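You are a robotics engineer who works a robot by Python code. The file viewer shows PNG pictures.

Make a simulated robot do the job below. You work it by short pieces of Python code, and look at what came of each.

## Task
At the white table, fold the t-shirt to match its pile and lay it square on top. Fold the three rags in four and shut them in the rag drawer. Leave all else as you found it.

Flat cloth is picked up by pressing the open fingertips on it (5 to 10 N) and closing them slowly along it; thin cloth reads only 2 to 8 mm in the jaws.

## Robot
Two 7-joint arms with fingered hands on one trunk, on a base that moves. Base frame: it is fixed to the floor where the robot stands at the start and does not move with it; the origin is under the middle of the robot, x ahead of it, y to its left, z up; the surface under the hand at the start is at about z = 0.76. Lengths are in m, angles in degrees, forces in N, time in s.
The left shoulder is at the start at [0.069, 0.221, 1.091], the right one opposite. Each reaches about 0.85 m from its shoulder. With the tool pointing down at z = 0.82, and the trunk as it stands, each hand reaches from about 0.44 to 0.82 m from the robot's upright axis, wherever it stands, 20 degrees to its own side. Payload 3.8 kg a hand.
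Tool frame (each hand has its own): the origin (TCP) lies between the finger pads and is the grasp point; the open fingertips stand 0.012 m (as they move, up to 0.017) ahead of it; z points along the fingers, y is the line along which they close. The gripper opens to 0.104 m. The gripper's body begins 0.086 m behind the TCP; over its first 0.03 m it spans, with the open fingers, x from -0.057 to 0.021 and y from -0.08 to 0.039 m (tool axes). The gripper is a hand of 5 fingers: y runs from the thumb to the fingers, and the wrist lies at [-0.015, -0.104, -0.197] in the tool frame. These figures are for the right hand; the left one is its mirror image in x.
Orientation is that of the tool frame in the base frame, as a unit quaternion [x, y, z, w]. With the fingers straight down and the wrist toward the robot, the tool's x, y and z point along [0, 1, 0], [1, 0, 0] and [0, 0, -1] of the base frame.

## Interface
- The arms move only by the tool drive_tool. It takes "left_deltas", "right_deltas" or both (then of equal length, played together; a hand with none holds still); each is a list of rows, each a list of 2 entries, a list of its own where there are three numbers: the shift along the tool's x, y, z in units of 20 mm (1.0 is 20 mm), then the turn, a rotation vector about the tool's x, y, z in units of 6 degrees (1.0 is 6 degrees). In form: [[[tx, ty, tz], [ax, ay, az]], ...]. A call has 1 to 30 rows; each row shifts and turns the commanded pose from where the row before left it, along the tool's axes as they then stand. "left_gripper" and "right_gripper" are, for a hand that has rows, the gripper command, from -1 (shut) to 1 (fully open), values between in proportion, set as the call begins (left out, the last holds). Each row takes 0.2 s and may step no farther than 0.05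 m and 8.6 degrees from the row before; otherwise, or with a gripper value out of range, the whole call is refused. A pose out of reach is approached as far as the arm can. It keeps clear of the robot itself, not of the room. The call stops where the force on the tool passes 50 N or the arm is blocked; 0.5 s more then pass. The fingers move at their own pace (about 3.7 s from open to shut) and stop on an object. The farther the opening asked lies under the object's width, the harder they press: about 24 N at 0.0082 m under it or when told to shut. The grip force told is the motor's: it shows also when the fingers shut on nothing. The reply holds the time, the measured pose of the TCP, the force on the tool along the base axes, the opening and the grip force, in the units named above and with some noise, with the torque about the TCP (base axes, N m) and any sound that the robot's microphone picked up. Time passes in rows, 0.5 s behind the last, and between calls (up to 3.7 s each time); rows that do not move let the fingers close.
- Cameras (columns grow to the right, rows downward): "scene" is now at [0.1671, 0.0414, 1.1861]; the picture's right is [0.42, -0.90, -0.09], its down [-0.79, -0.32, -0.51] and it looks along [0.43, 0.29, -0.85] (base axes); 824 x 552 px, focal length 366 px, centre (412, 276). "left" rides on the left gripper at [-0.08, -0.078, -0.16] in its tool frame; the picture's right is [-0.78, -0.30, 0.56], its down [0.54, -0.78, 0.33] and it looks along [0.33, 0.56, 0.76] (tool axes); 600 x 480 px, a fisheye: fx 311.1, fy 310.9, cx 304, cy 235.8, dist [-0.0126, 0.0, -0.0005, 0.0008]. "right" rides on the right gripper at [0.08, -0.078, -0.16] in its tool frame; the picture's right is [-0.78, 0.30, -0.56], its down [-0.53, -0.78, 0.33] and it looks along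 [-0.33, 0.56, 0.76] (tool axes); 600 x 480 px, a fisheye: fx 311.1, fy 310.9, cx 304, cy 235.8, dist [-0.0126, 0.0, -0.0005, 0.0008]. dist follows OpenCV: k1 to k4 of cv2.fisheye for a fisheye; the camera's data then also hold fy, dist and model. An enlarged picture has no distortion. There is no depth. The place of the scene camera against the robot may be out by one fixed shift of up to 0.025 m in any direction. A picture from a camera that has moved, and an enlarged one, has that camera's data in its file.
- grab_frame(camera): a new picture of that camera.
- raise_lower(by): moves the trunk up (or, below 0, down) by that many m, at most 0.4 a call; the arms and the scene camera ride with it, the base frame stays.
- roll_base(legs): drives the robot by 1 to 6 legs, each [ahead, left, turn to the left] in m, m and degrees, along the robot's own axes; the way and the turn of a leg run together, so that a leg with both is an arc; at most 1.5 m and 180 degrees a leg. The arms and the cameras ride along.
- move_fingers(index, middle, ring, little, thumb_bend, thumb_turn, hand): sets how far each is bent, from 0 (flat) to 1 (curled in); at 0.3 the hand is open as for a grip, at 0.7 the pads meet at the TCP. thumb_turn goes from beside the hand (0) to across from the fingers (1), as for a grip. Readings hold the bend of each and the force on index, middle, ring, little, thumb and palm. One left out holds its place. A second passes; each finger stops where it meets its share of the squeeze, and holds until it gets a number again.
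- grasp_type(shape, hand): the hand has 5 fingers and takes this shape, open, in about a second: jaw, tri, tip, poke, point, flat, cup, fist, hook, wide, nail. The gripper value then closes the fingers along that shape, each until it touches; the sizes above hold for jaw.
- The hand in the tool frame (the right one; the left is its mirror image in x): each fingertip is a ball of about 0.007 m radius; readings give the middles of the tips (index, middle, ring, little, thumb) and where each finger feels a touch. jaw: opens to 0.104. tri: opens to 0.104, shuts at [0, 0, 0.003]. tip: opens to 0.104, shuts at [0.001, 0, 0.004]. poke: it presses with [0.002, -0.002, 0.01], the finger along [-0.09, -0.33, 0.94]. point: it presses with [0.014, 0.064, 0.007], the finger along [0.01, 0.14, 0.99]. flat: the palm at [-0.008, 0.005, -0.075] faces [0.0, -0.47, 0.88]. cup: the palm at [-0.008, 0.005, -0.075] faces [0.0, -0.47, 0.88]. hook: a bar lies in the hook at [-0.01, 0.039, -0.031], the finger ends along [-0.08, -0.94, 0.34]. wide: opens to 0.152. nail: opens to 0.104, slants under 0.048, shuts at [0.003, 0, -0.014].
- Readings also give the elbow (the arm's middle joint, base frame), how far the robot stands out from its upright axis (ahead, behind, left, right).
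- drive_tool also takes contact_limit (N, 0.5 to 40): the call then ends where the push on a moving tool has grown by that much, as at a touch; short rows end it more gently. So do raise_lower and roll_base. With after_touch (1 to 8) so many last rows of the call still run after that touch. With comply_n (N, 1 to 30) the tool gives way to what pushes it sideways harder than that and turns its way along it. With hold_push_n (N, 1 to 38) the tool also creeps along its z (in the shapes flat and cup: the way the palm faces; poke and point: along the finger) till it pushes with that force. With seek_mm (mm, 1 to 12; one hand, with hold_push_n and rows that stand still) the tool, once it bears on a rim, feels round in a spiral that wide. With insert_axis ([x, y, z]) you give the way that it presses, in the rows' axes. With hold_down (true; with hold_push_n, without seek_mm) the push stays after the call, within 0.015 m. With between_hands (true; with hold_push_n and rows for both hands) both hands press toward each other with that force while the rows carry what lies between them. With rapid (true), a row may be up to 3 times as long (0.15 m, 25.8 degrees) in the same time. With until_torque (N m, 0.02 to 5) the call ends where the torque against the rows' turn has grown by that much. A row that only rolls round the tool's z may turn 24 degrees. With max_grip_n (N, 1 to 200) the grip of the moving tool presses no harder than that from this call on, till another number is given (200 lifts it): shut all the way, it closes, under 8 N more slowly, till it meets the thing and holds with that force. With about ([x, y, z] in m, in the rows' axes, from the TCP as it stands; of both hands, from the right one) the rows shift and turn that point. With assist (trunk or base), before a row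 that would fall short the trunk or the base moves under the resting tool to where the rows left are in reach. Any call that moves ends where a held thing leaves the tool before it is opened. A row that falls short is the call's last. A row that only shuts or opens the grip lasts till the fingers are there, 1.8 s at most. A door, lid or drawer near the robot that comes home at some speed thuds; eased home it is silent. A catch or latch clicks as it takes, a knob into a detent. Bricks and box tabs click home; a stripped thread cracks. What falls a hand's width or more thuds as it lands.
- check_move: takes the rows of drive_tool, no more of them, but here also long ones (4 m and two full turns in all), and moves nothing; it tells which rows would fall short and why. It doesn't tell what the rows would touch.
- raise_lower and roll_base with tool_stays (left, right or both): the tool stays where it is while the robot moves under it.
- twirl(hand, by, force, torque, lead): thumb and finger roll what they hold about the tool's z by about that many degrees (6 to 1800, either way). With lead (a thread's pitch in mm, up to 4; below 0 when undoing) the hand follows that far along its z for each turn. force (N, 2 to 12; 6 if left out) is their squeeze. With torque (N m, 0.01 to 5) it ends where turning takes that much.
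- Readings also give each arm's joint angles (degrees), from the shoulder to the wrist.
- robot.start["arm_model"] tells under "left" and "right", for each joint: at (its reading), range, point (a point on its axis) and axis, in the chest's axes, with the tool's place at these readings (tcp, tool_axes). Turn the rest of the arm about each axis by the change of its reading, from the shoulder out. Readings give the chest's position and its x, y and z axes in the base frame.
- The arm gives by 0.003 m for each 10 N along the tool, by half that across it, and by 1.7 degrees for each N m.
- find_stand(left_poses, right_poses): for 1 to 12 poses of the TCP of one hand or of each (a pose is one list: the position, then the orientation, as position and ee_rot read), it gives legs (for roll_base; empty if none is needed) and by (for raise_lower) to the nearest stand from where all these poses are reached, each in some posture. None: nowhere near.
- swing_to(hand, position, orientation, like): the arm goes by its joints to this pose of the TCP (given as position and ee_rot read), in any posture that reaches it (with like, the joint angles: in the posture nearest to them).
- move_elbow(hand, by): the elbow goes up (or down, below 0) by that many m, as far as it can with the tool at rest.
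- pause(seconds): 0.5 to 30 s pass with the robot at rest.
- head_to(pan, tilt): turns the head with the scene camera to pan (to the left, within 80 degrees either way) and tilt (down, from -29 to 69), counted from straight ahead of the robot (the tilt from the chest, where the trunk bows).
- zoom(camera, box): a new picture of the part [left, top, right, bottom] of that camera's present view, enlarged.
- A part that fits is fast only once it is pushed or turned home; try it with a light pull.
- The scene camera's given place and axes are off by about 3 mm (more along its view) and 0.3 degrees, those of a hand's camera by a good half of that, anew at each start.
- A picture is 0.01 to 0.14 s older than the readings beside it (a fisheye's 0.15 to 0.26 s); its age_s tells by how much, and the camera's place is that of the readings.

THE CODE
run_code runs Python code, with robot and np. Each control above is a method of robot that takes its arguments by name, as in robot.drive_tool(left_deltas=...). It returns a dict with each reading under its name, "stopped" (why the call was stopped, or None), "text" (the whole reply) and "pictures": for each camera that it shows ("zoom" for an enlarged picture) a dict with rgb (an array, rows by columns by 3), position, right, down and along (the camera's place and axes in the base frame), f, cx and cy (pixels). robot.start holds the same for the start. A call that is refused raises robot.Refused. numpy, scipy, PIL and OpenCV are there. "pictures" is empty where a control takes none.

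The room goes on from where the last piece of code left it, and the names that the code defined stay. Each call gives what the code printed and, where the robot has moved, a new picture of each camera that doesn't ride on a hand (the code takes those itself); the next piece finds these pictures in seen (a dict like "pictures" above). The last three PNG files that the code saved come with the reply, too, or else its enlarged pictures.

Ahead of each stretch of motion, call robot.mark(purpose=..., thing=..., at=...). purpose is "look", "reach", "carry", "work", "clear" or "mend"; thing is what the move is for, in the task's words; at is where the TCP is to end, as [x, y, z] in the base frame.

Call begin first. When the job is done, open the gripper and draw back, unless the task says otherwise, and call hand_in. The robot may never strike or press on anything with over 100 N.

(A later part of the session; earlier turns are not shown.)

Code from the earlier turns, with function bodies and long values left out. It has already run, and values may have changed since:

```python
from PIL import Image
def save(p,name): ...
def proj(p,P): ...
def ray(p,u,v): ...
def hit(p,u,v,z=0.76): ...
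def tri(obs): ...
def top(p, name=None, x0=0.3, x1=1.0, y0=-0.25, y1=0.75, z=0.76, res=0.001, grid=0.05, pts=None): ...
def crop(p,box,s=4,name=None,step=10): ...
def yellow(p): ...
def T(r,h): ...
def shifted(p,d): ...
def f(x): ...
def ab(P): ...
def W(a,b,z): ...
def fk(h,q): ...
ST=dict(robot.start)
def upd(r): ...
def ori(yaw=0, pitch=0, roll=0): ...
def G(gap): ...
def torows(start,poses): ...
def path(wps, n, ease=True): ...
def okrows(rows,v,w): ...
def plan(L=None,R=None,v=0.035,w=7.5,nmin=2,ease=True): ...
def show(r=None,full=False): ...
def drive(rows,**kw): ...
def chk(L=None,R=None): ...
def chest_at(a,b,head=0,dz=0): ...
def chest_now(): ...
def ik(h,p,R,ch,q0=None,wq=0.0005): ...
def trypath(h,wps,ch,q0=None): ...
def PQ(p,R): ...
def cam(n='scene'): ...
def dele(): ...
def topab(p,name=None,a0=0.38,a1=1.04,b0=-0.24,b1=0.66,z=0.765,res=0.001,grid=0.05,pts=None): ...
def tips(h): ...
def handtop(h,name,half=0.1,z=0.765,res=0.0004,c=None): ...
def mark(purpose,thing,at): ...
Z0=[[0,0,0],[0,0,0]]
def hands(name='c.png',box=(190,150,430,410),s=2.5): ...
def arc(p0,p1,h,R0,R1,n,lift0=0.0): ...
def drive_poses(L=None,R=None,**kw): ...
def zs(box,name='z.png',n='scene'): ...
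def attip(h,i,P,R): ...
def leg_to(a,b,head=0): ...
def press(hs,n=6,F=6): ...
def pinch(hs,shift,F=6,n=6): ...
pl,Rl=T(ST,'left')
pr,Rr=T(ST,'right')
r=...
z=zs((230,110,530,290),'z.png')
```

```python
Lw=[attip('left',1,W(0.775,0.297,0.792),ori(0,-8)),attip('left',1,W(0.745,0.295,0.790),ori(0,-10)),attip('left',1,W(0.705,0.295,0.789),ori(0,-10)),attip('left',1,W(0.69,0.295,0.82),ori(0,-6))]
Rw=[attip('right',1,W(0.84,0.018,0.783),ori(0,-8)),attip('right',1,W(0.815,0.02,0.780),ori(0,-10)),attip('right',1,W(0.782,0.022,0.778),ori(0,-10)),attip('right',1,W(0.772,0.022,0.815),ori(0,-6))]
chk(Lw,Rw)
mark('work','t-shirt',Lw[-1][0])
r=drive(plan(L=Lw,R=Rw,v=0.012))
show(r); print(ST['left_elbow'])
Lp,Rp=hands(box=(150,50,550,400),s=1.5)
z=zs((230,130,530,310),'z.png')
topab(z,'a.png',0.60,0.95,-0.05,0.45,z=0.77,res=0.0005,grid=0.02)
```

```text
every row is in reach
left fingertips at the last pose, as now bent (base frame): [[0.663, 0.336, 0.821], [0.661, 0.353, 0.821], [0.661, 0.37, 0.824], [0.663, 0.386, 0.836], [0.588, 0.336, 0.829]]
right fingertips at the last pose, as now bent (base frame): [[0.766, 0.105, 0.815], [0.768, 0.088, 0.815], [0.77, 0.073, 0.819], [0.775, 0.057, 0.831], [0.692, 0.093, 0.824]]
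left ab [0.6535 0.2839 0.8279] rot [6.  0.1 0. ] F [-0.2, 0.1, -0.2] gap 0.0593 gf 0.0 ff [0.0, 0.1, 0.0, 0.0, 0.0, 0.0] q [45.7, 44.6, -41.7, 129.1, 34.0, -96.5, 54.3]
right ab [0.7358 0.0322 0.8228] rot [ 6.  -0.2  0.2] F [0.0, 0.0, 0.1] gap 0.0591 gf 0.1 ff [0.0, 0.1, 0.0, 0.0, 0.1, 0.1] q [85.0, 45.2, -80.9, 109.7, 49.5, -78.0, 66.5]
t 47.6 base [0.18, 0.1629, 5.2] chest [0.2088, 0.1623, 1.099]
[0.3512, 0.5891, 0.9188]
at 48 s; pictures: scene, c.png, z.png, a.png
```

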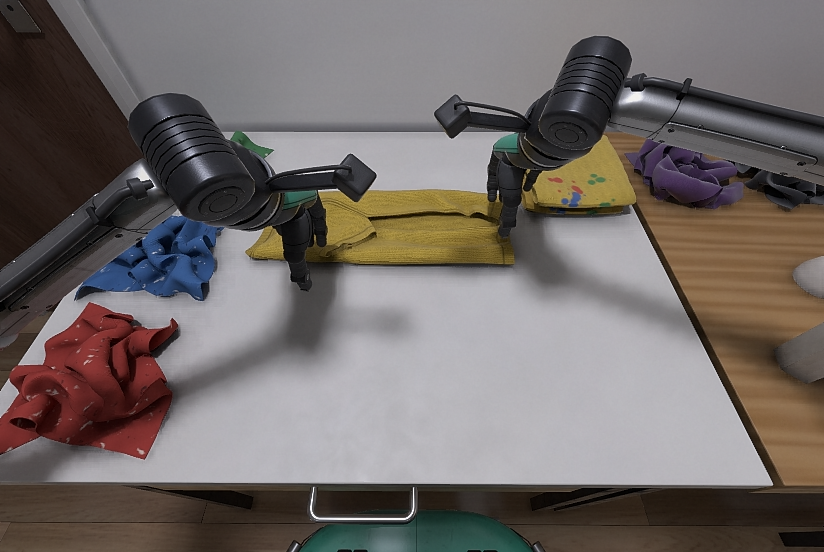

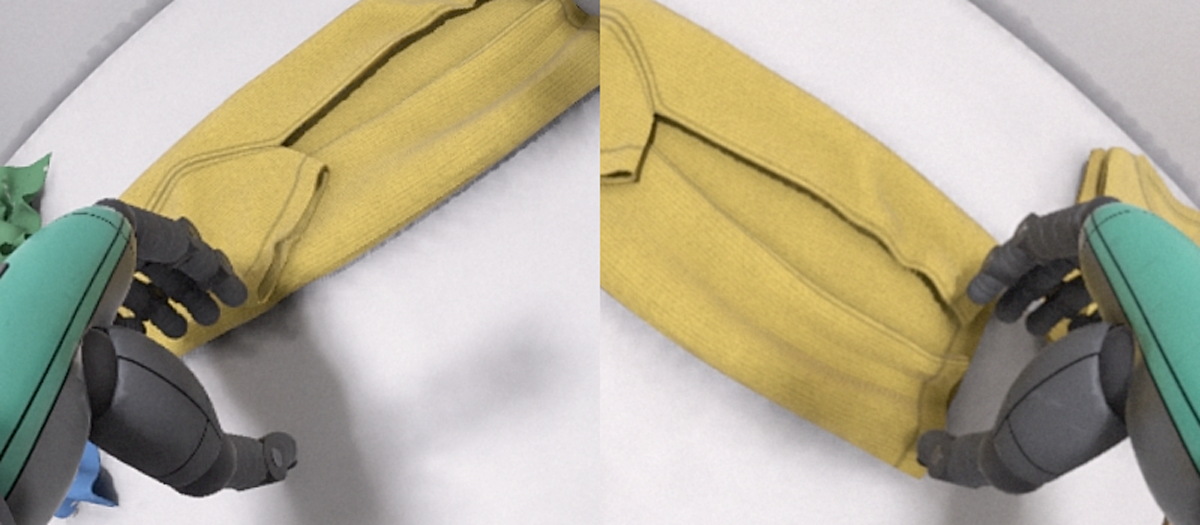

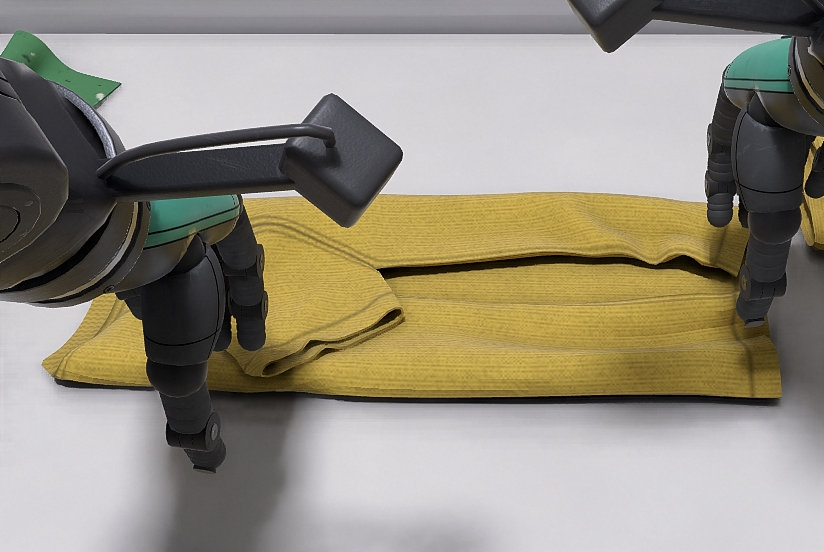

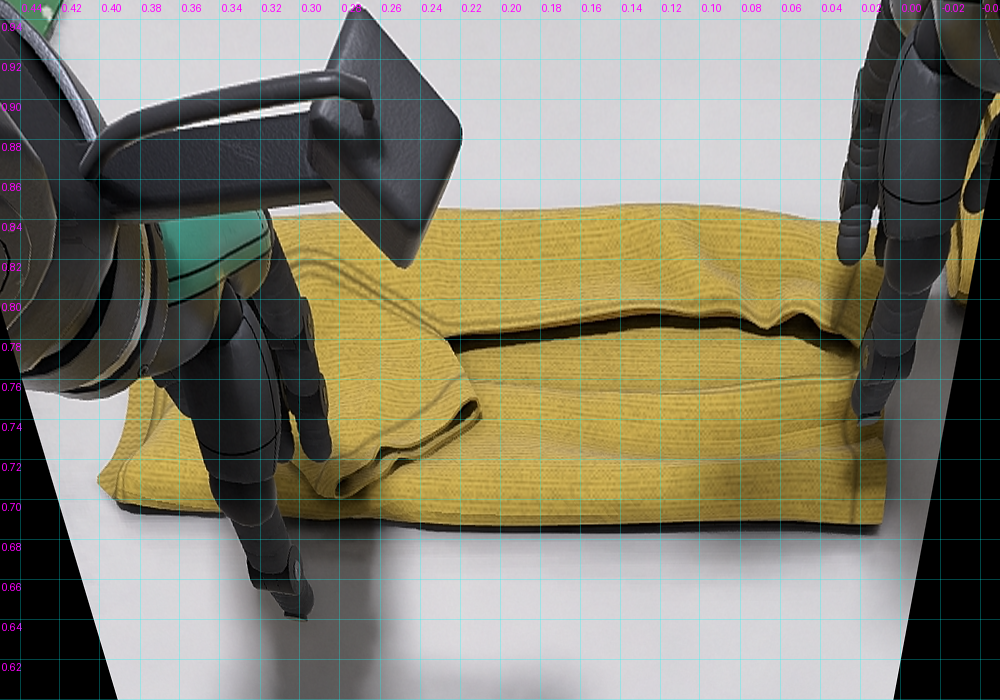

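```python
ch=chest_now()
wp=[(W(0.756,0.2,0.85),ori(45)),(W(0.756,0.352,0.80),ori(90)),(W(0.756,0.352,0.775),ori(90)),(W(0.756,0.2,0.90),ori(90,20)),(W(0.756,0.057,0.80),ori(90,35)),(W(0.756,0.02,0.80),ori(90,-10)),(W(0.756,-0.03,0.80),ori(90,-10))]
print(trypath('right',wp,ch,ST['right_joint angles']))
chk(L=[(W(0.60,0.50,0.92),ori(-45))]*7,R=wp)
print(trypath('left',[(W(0.60,0.50,0.92),ori(-45)),(W(0.762,0.165,0.78),ori(-90))],ch,ST['left_joint angles']))
```

```text
[(0, [87, 25, -79, 92, 63, -60, 24]), (0, [83, -16, -66, 33, 84, -64, -51]), (0, [82, -18, -66, 29, 84, -62, -54]), (0, [71, 20, -49, 77, 96, -69, -50]), (0, [52, 30, -33, 68, 113, -77, -82]), (0, [68, 32, -51, 79, 80, -86, -54]), (0, [67, 37, -48, 79, 82, -87, -59])]
every row is in reach
left fingertips at the last pose, as now bent (base frame): [[0.578, 0.522, 0.916], [0.589, 0.535, 0.916], [0.601, 0.547, 0.92], [0.612, 0.557, 0.932], [0.525, 0.574, 0.917]]
right fingertips at the last pose, as now bent (base frame): [[0.747, 0.071, 0.79], [0.764, 0.073, 0.79], [0.78, 0.076, 0.793], [0.795, 0.081, 0.805], [0.759, -0.001, 0.803]]
[(0, [20, 38, 31, 122, 74, -111, -30]), (0, [53, 2, -20, 72, 50, -95, -63])]
at 48 s; pictures: scene
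```

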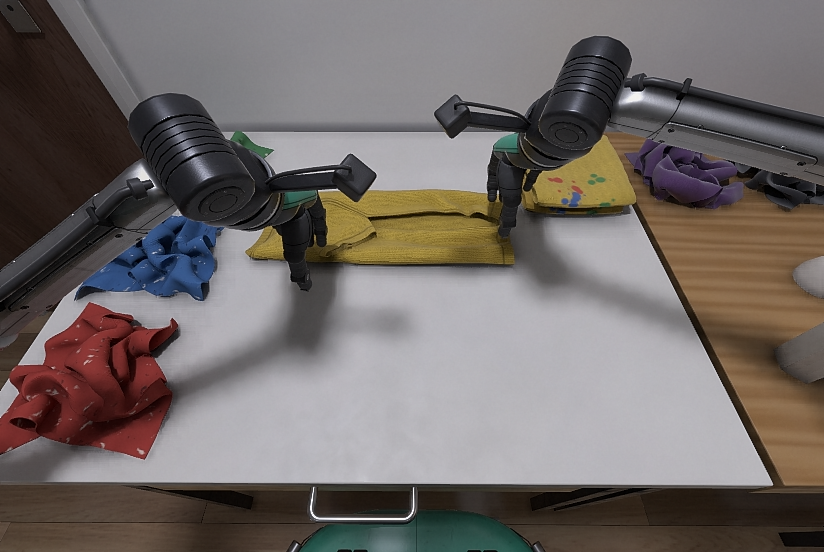

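```python
mark('reach','t-shirt',W(0.756,0.35,0.815))
r=drive(plan(L=[(W(0.68,0.41,0.88),ori(-25)),(W(0.70,0.52,0.90),ori(-55))],R=[(W(0.756,0.19,0.85),ori(45)),(W(0.756,0.35,0.815),ori(90))],v=0.035,w=7),right_gripper=G(0.04),left_gripper=G(0.05))
show(r); print(ST['left_elbow'],ST['right_elbow'])
Rp=handtop('right','a.png',z=0.766,half=0.12)
Lp=cam('left'); topab(Lp,'b.png',0.64,0.88,0.23,0.47,0.77,0.0004,0.02,[ab(t) for t in tips('right')])
save(Rp,'c.png')
```

```text
left ab [0.6998 0.5198 0.9004] rot [-0.3 -0.  54.9] F [0.2, -0.4, -0.1] gap 0.0498 gf 0.1 ff [0.1, 0.0, 0.1, 0.0, 0.0, 0.0] q [39.9, 70.2, -13.5, 94.8, 99.3, -79.8, -44.2]
right ab [0.7564 0.3495 0.8166] rot [ -0.    0.2 -89.8] F [0.1, -0.6, 0.1] gap 0.0405 gf 0.1 ff [0.0, 0.0, 0.1, 0.0, 0.0, 0.0] q [89.8, -12.6, -81.2, 36.7, 100.8, -60.4, -48.6]
t 51.5 base [0.18, 0.1629, 5.2] chest [0.2088, 0.1624, 1.0992]
[0.2771, 0.664, 1.0118] [0.531, 0.063, 1.0379]
at 51 s; pictures: scene, a.png, b.png, c.png
```

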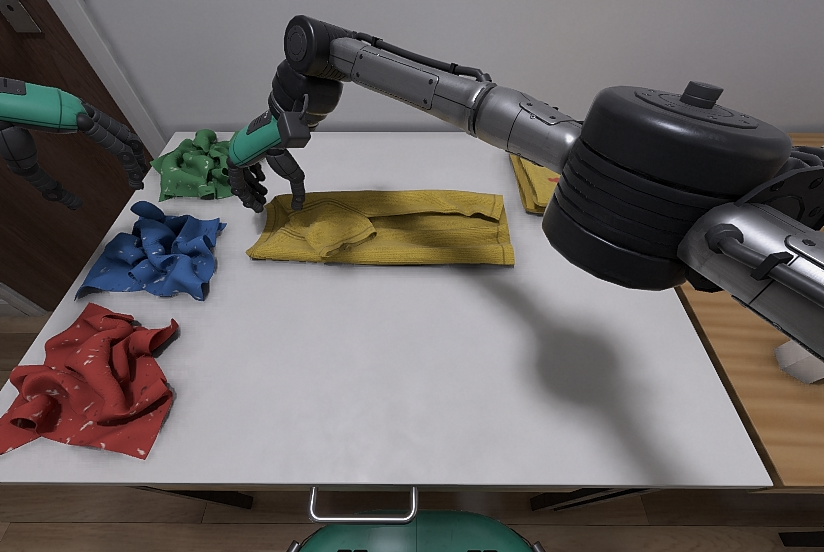

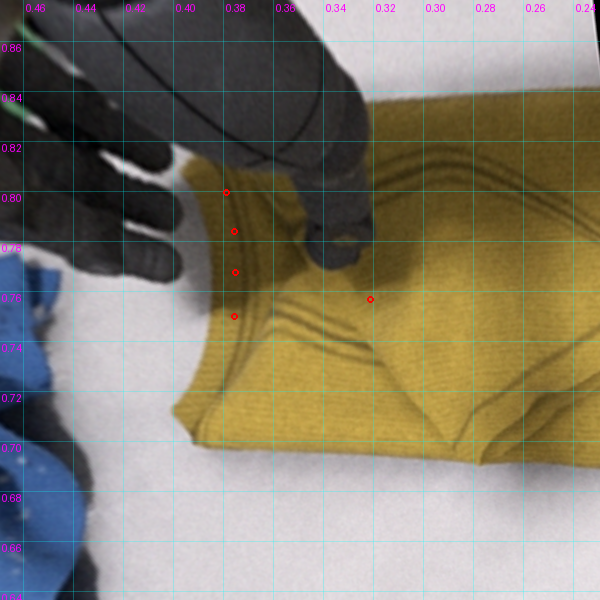

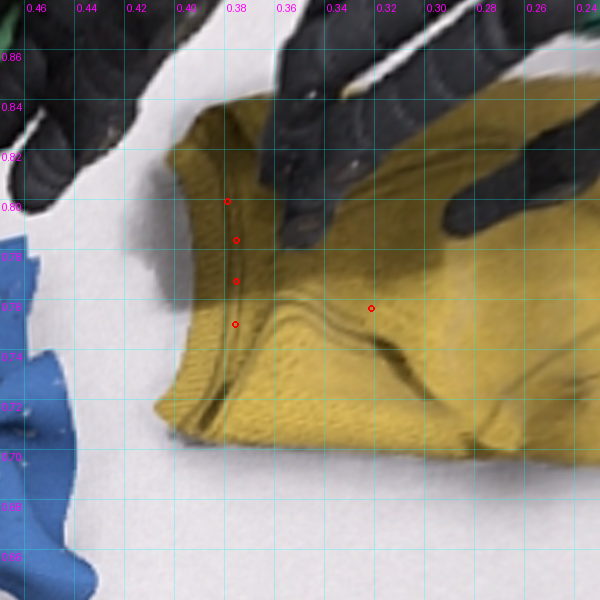

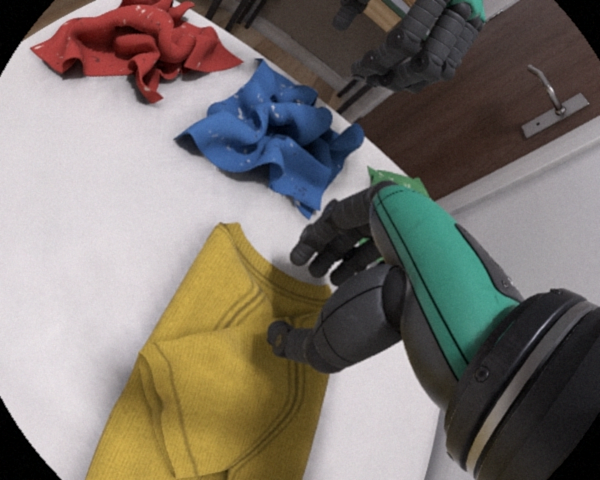

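```python
mark('reach','t-shirt',W(0.761,0.353,0.776))
r=drive(plan(R=[(W(0.761,0.353,0.786),ori(90,-3))],v=0.012))
r=press(('right',),n=7,F=7); show(r); print(ST['right_wrist_torque'])
mark('work','t-shirt',W(0.761,0.337,0.776))
r=pinch(('right',),-0.015,F=7); show(r,True)
Lp,Rp=hands(box=(100,100,500,400),s=1.5)
z=zs((200,140,400,280),'z.png')
```

```text
left ab [0.6996 0.5196 0.9   ] rot [-0.3 -0.  54.9] F [0.1, -0.4, -0.1] gap 0.0498 gf 0.0 ff [0.0, 0.1, 0.0, 0.1, 0.1, 0.1] q [39.9, 70.2, -13.5, 94.9, 99.2, -79.7, -44.1]
right ab [0.7585 0.3525 0.7739] rot [  2.1  -2.4 -90.3] F [0.7, 0.8, 4.0] gap 0.039 gf 0.1 ff [0.0, 0.0, 0.1, 0.0, 0.0, 0.0] q [87.7, -24.4, -80.4, 15.4, 100.8, -61.4, -59.7]
t 55.5 base [0.18, 0.1629, 5.2] chest [0.2085, 0.1624, 1.0991]
[-0.12, -0.01, 0.03]
left ab [0.6992 0.5191 0.9004] rot [-0.3 -0.  54.9] F [0.0, -0.3, 0.0] gap 0.0498 gf 0.0 ff [0.0, 0.0, 0.0, 0.1, 0.1, 0.0] q [39.9, 70.2, -13.5, 94.9, 99.2, -79.7, -44.1]
   tips [[-0.0057, 0.032, 0.0033], [0.0114, 0.0314, 0.0039], [0.0278, 0.0325, 0.0001], [0.0438, 0.0353, -0.013], [-0.0003, -0.0331, 0.0033]] bend [0.51, 0.5, 0.51, 0.5, 0.51, 1.0]
right ab [0.7586 0.3368 0.7746] rot [  2.1  -2.4 -90.1] F [-0.3, -1.3, 6.2] gap 0.0 gf 24.3 ff [0.1, 0.0, 0.1, 0.0, 0.0, 0.1] q [86.7, -15.7, -81.7, 29.7, 98.8, -60.4, -53.4]
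   tips [[0.0073, 0.0031, 0.0042], [-0.0099, 0.0048, 0.0051], [-0.027, 0.0003, 0.0011], [-0.042, 0.0026, -0.0121], [-0.0012, -0.0083, 0.0044]] bend [0.7, 0.7, 0.72, 0.72, 0.7, 1.0]
t 57.8 base [0.18, 0.1629, 5.2] chest [0.2082, 0.1619, 1.099]
at 58 s; pictures: scene, c.png, z.png
```

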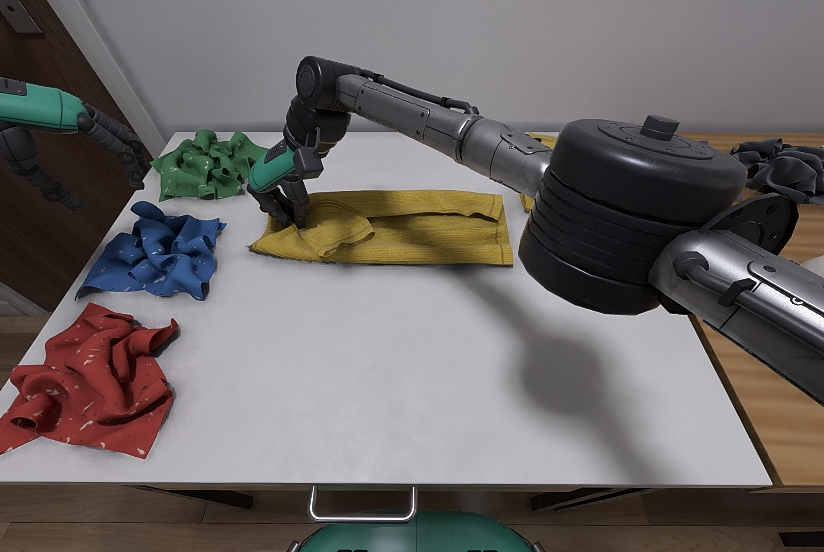

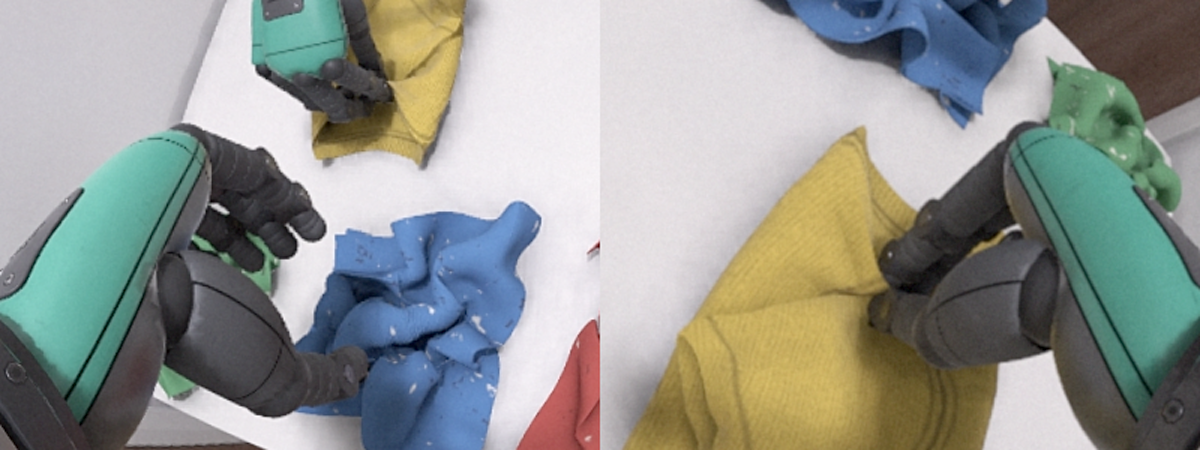

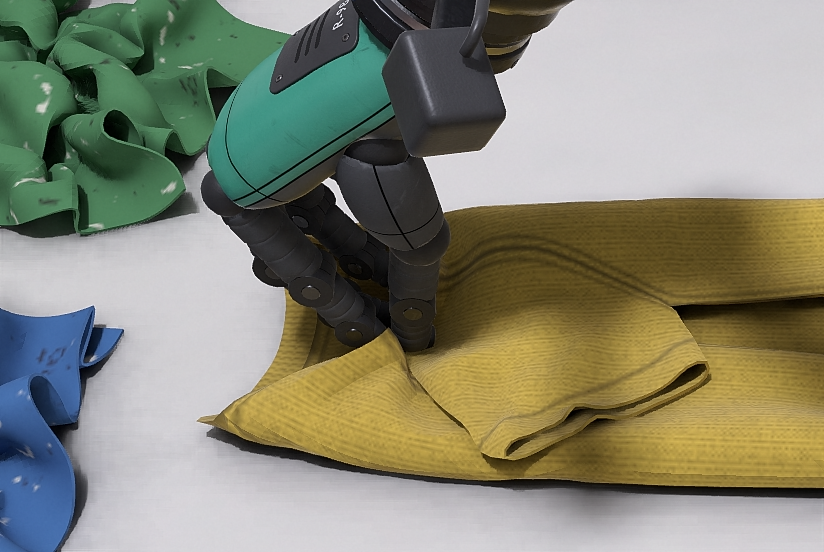

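```python
z=zs((270,100,440,240),'z.png','left')
Sc=zs((200,140,400,280),'z2.png'); topab(Sc,'a.png',0.64,0.88,0.23,0.47,0.765,0.0004,0.02,[ab(t) for t in tips('right')])
```

```text
at 58 s; pictures: z.png, z2.png, a.png
```

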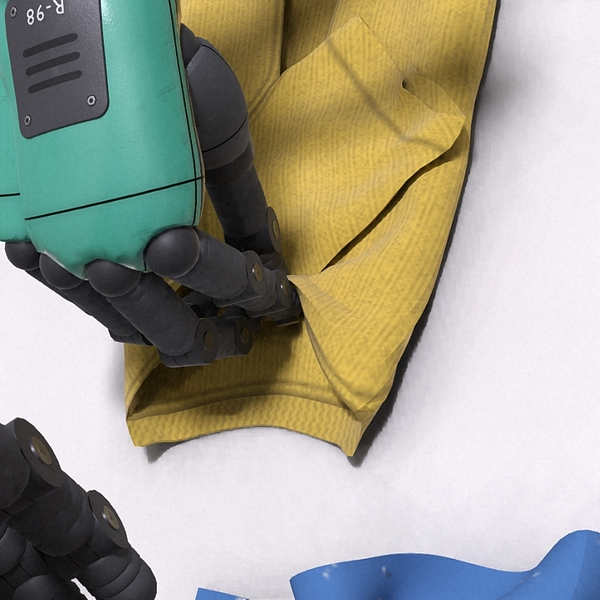

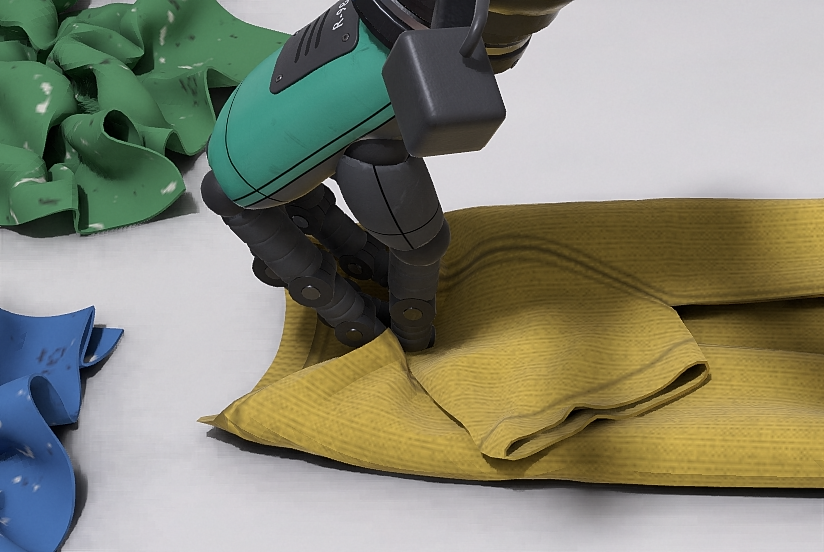

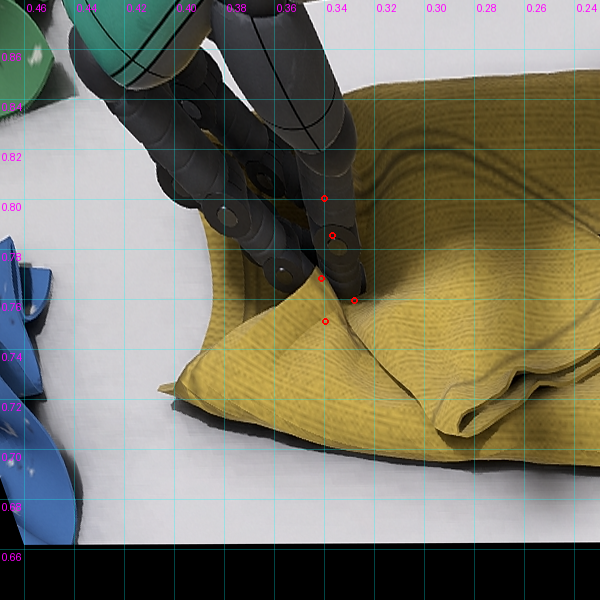

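```python
mark('mend','t-shirt',W(0.75,0.35,0.815))
r=drive(plan(R=[(W(0.758,0.352,0.778),ori(90,0))],nmin=7,ease=False),right_gripper=G(0.036))
r=drive(plan(R=[(W(0.757,0.356,0.80),ori(90,0)),(W(0.735,0.356,0.825),ori(90,0))],v=0.015))
show(r)
Rp=handtop('right','a.png',z=0.766,half=0.12)
z=zs((270,100,440,240),'z.png','left')
Sc=zs((200,140,400,280),'z2.png')
chk(L=[(W(0.80,0.42,0.86),ori(-80)),(W(0.815,0.365,0.78),ori(-90)),(W(0.815,0.2,0.90),ori(-90)),(W(0.815,0.04,0.80),ori(-90)),(W(0.815,-0.03,0.81),ori(-90,25))],
    R=[(W(0.708,0.365,0.82),ori(90)),(W(0.708,0.365,0.775),ori(90)),(W(0.708,0.2,0.90),ori(90)),(W(0.708,0.04,0.80),ori(90)),(W(0.708,-0.03,0.80),ori(90,-8))])
```

```text
left ab [0.6995 0.5195 0.9001] rot [-0.3 -0.  54.9] F [0.1, -0.3, -0.4] gap 0.0498 gf 0.1 ff [0.0, 0.1, 0.0, 0.0, 0.0, 0.0] q [39.9, 70.2, -13.5, 94.9, 99.3, -79.7, -44.1]
right ab [0.7359 0.3557 0.8244] rot [  0.3   0.1 -90. ] F [-0.1, 0.1, 0.3] gap 0.0352 gf 0.0 ff [0.1, 0.1, 0.1, 0.0, 0.1, 0.1] q [91.5, -9.2, -85.0, 45.9, 102.1, -58.4, -42.3]
t 61.3 base [0.18, 0.1629, 5.2] chest [0.2087, 0.1622, 1.0988]
left hand would fall short: row 5 (row 5: the arm is stretched; short by 0.008 m and 3.0 degrees; the last pose is in reach with the trunk moved by -0.1 m; with assist the robot looks for a place from which the rows are in reach)
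left fingertips at the last pose, as now bent (base frame): [[0.81, 0.01, 0.819], [0.827, 0.011, 0.819], [0.844, 0.014, 0.823], [0.858, 0.018, 0.834], [0.811, 0.07, 0.792]]
right fingertips at the last pose, as now bent (base frame): [[0.699, 0.055, 0.793], [0.716, 0.057, 0.794], [0.732, 0.06, 0.797], [0.747, 0.064, 0.81], [0.709, 0.005, 0.802]]
at 61 s; pictures: scene, a.png, z.png, z2.png
```

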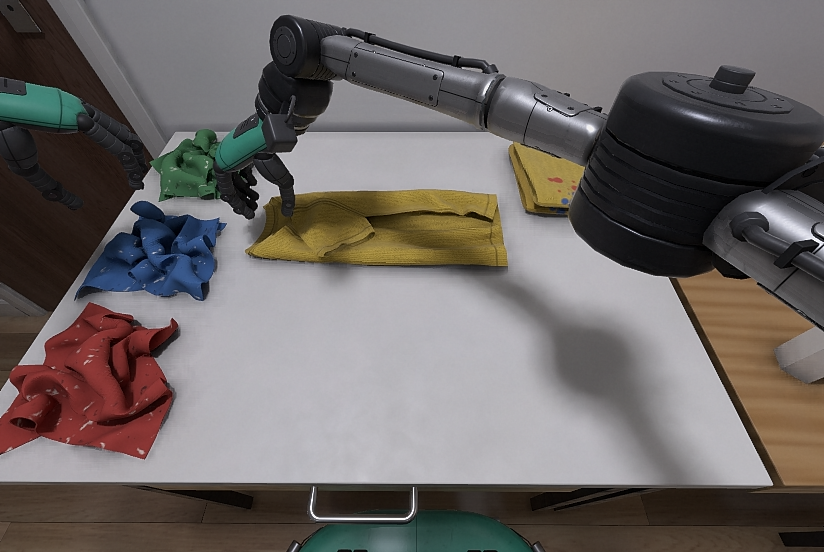

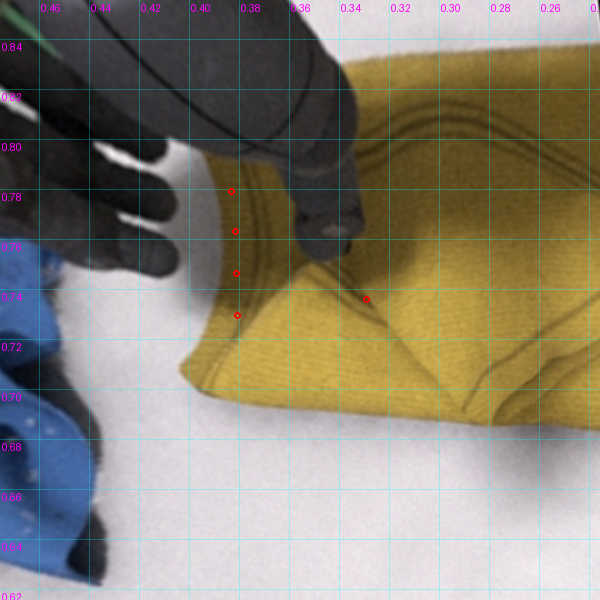

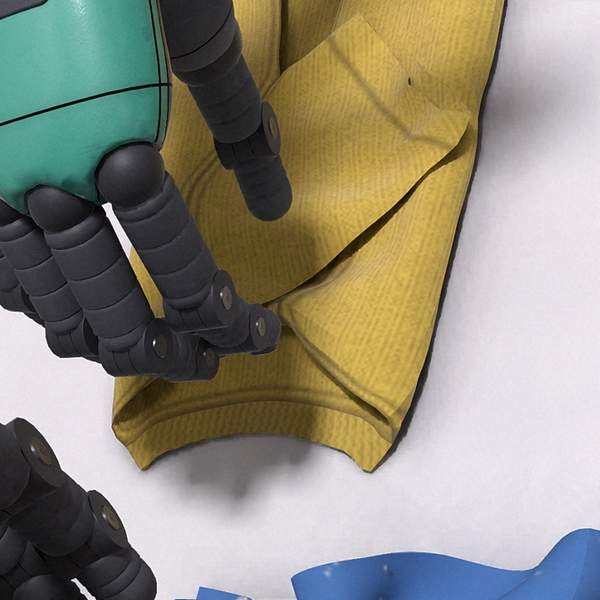

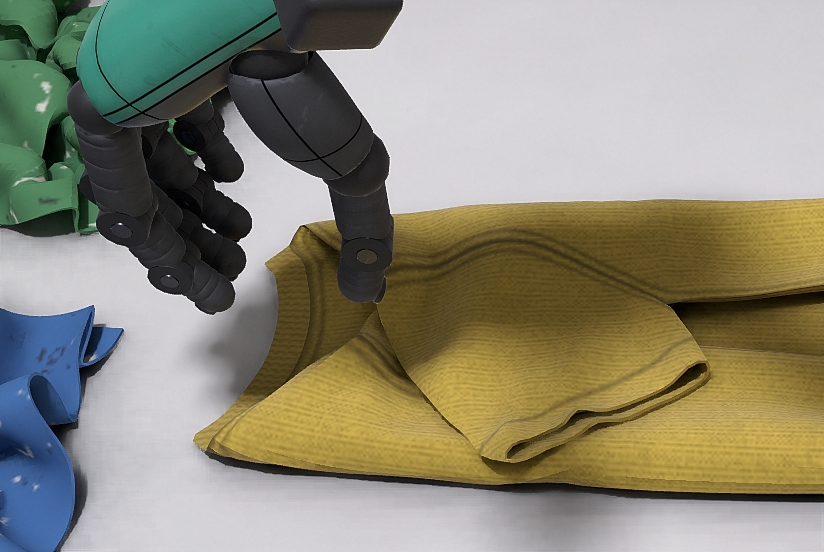

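```python
mark('reach','t-shirt',W(0.758,0.35,0.815))
r=drive(plan(L=[(W(0.73,0.47,0.885),ori(-35)),(W(0.758,0.35,0.82),ori(0))],R=[(W(0.745,0.17,0.85),ori(40)),(W(0.762,0.055,0.815),ori(0))],v=0.035,w=7),right_gripper=G(0.05),left_gripper=G(0.056))
show(r); print(ST['left_elbow'],ST['right_elbow'])
Lp=handtop('left','a.png',z=0.772,half=0.11); Rp=handtop('right','b.png',z=0.766,half=0.11)
z=zs((230,130,530,310),'z.png'); topab(z,'c.png',0.60,0.95,-0.05,0.45,z=0.77,res=0.0005,grid=0.02)
```

```text
left ab [0.7576 0.3502 0.8195] rot [ 0.2 -0.1  0.2] F [-0.4, -0.2, -0.3] gap 0.0545 gf 0.0 ff [0.1, 0.1, 0.0, 0.0, 0.0, 0.0] q [47.5, 45.7, -36.6, 111.3, 34.8, -80.5, 40.7]
right ab [0.7614 0.0547 0.815 ] rot [ 0.  -0.2  0.1] F [0.3, 0.1, 0.0] gap 0.0496 gf 0.1 ff [0.1, 0.0, 0.1, 0.0, 0.1, 0.1] q [100.3, 40.4, -100.8, 106.6, 48.4, -67.6, 78.0]
t 65.1 base [0.18, 0.1629, 5.2] chest [0.2091, 0.1622, 1.0986]
[0.3541, 0.5951, 0.9279] [0.5229, -0.199, 1.0779]
at 65 s; pictures: scene, b.png, z.png, c.png
```

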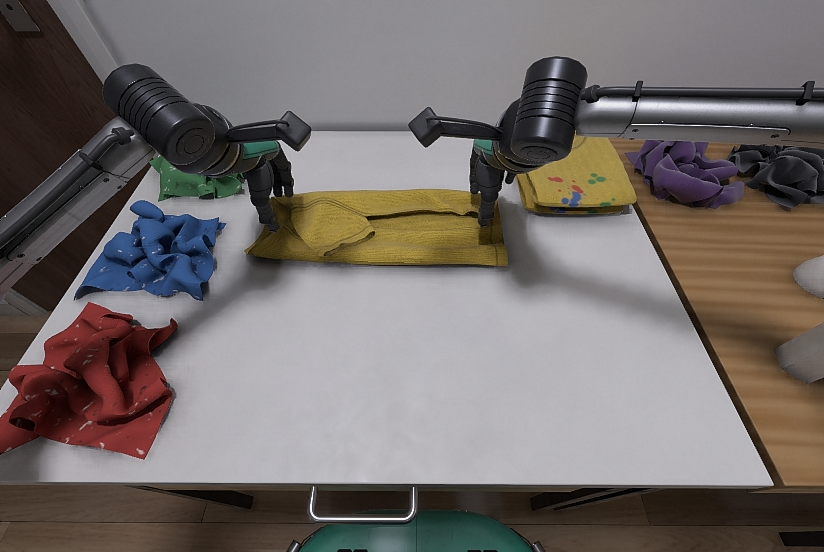

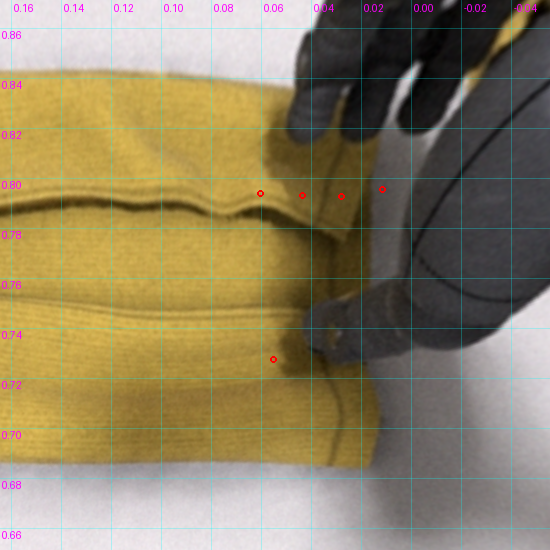

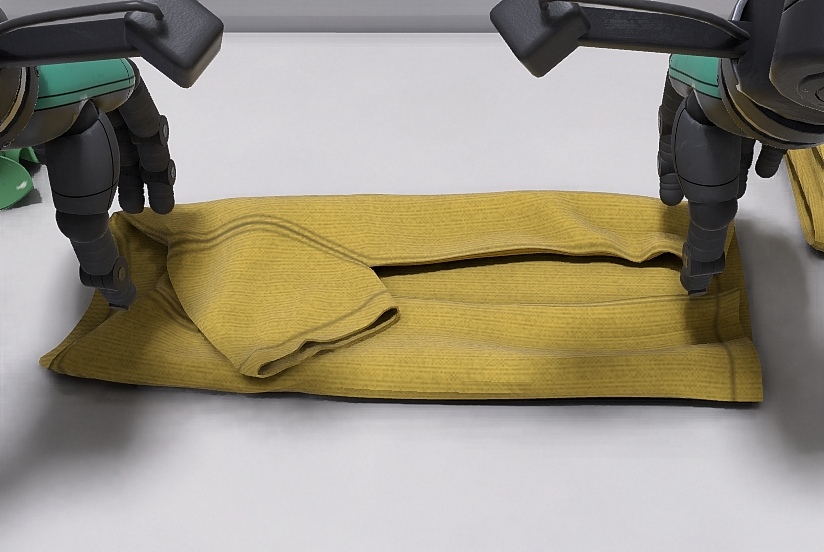

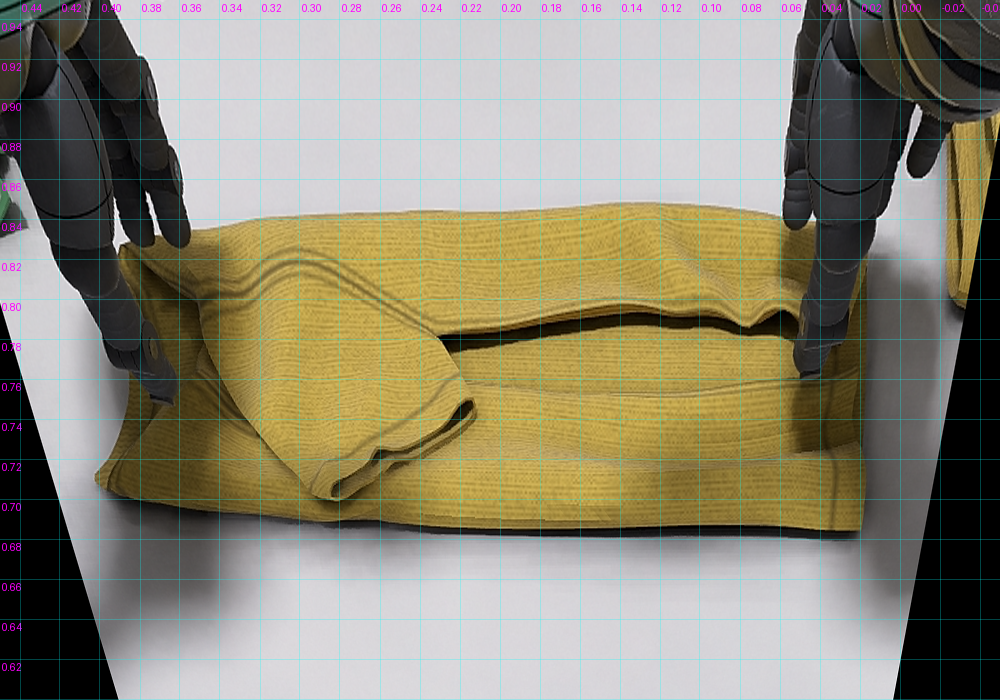

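```python
mark('work','t-shirt',W(0.760,0.333,0.782))
r=drive(plan(L=[(W(0.760,0.333,0.789),ori())],R=[(W(0.768,0.058,0.782),ori())],v=0.012),left_gripper=G(0.06))
r=press(('left','right'),n=7,F=3); show(r); print(ST['left_wrist_torque'],ST['right_wrist_torque'])
r=drive(dict(left_deltas=[[[0,-0.02,0],[0,0,0]]]*8+[Z0],right_deltas=[[[0,-0.07,0],[0,0,0]]]*8+[Z0]),hold_push_n=3,left_gripper=1,right_gripper=G(0.09))
show(r)
z=zs((230,130,530,310),'z.png'); topab(z,'c.png',0.60,0.95,-0.05,0.45,z=0.77,res=0.0005,grid=0.02)
```

```text
left ab [0.7599 0.3328 0.7811] rot [-0.3  0.1 -0.1] F [-0.7, -0.1, 3.2] gap 0.0599 gf 0.1 ff [0.0, 0.1, 0.0, 0.1, 0.0, 0.0] q [45.0, 42.6, -39.9, 108.6, 28.9, -76.8, 42.7]
right ab [0.7677 0.0584 0.774 ] rot [-0.1  0.2  0.1] F [0.2, -0.4, 2.9] gap 0.0492 gf 0.0 ff [0.0, 0.0, 0.0, 0.0, 0.1, 0.1] q [96.2, 38.1, -103.0, 102.3, 44.0, -63.5, 80.1]
t 70.2 base [0.18, 0.1629, 5.2] chest [0.2082, 0.1621, 1.0993]
[0.03, -0.13, 0.03] [-0.04, -0.01, 0.0]
left ab [0.7578 0.3333 0.779 ] rot [-0.6  0.2 -0.2] F [0.7, -0.2, 3.5] gap 0.096 gf 0.0 ff [0.0, 0.0, 0.0, 0.0, 0.1, 0.1] q [44.3, 43.0, -39.9, 109.2, 28.3, -76.4, 43.2]
right ab [0.7564 0.0583 0.7739] rot [-0.1  0.2  0.1] F [0.3, 0.2, 1.9] gap 0.0838 gf 1.1 ff [0.0, 0.0, 0.0, 0.0, 0.0, 0.0] q [96.0, 39.2, -102.9, 105.0, 43.0, -64.7, 81.4]
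t 72.5 base [0.18, 0.1629, 5.2] chest [0.2083, 0.1622, 1.0993]
at 73 s; pictures: scene, z.png, c.png
```

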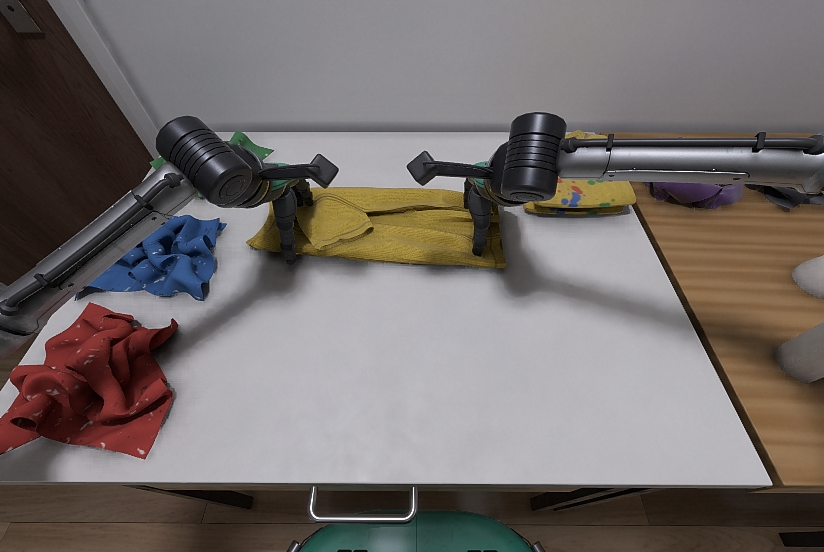

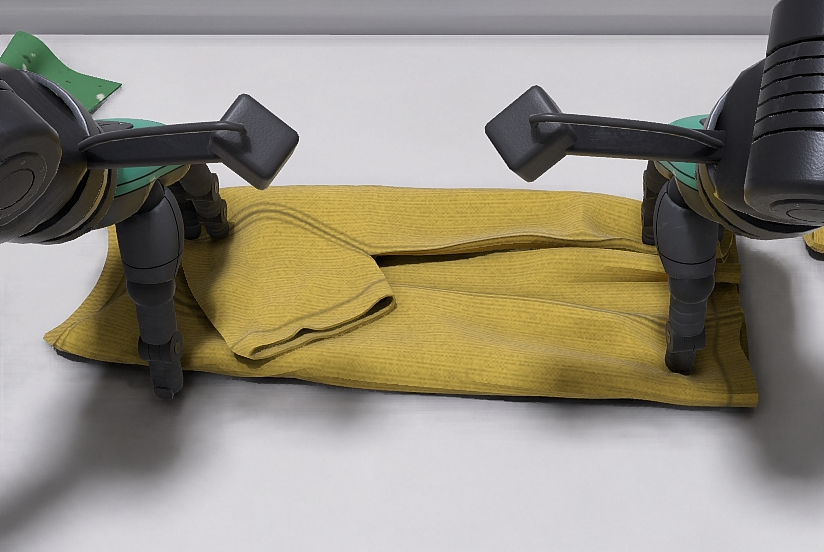

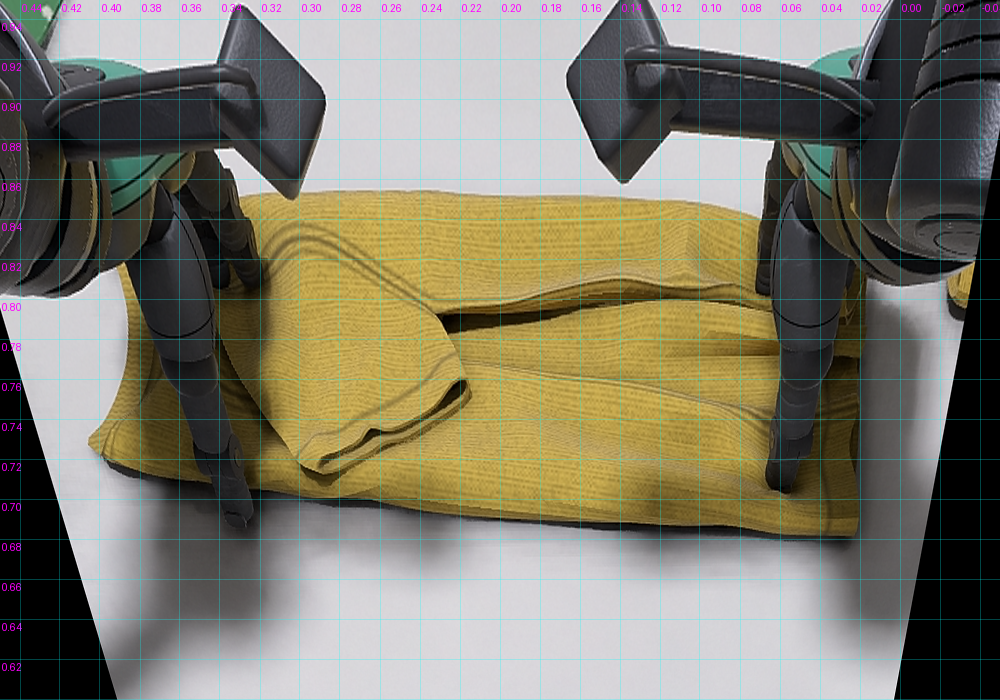

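```python
def seq(h,segs):
    # segs: list of (waypoints, n rows); returns poses
    st=T(ST,h); out=[]
    for wps,n in segs:
        ps=path([st]+list(wps),n,ease=False); out+=ps; st=ps[-1]
    return out
mark('reach','t-shirt',W(0.725,0.35,0.815))
Lq=seq('left',[([(W(0.758,0.333,0.805),ori())],2),([(W(0.80,0.35,0.83),ori(-45)),(W(0.835,0.355,0.825),ori(-90))],13),([(W(0.835,0.355,0.82),ori(-90))],4)])
Rq=seq('right',[([(W(0.756,0.058,0.80),ori())],2),([(W(0.73,0.13,0.84),ori(45)),(W(0.722,0.25,0.835),ori(82))],12),([(W(0.722,0.35,0.818),ori(90))],5)])
r=drive_poses(Lq[:2],Rq[:2])
r=drive_poses(Lq[2:],Rq[2:],left_gripper=G(0.035),right_gripper=G(0.035))
show(r); print(ST['left_elbow'],ST['right_elbow'])
Lp=handtop('left','a.png',z=0.772,half=0.11); Rp=handtop('right','b.png',z=0.766,half=0.11)
z=zs((210,130,530,310),'z.png'); topab(z,'c.png',0.60,0.95,-0.05,0.45,z=0.77,res=0.0005,grid=0.02,pts=[ab(t) for t in np.r_[tips('left'),tips('right')]])
Image.fromarray(np.hstack([np.array(Image.open('a.png')),np.array(Image.open('b.png'))])).save('d.png')
```

```text
left ab [0.8356 0.354  0.8201] rot [-0.2 -0.2 90.2] F [-0.1, -0.5, 0.2] gap 0.035 gf 0.2 ff [0.0, 0.0, 0.0, 0.0, 0.0, 0.0] q [78.8, 23.5, -41.0, 40.3, 83.6, -92.3, -82.8]
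right ab [0.7211 0.3494 0.818 ] rot [ -0.2   0.4 -89.9] F [-0.2, 0.0, 0.2] gap 0.0333 gf 0.0 ff [0.1, 0.0, 0.0, 0.0, 0.0, 0.1] q [92.7, -4.5, -89.5, 55.0, 103.5, -54.3, -37.7]
t 77.7 base [0.18, 0.1629, 5.2] chest [0.2092, 0.1621, 1.0985]
[0.479, 0.5079, 1.0031] [0.5469, 0.0242, 1.0438]
at 78 s; pictures: scene, z.png, c.png, d.png
```

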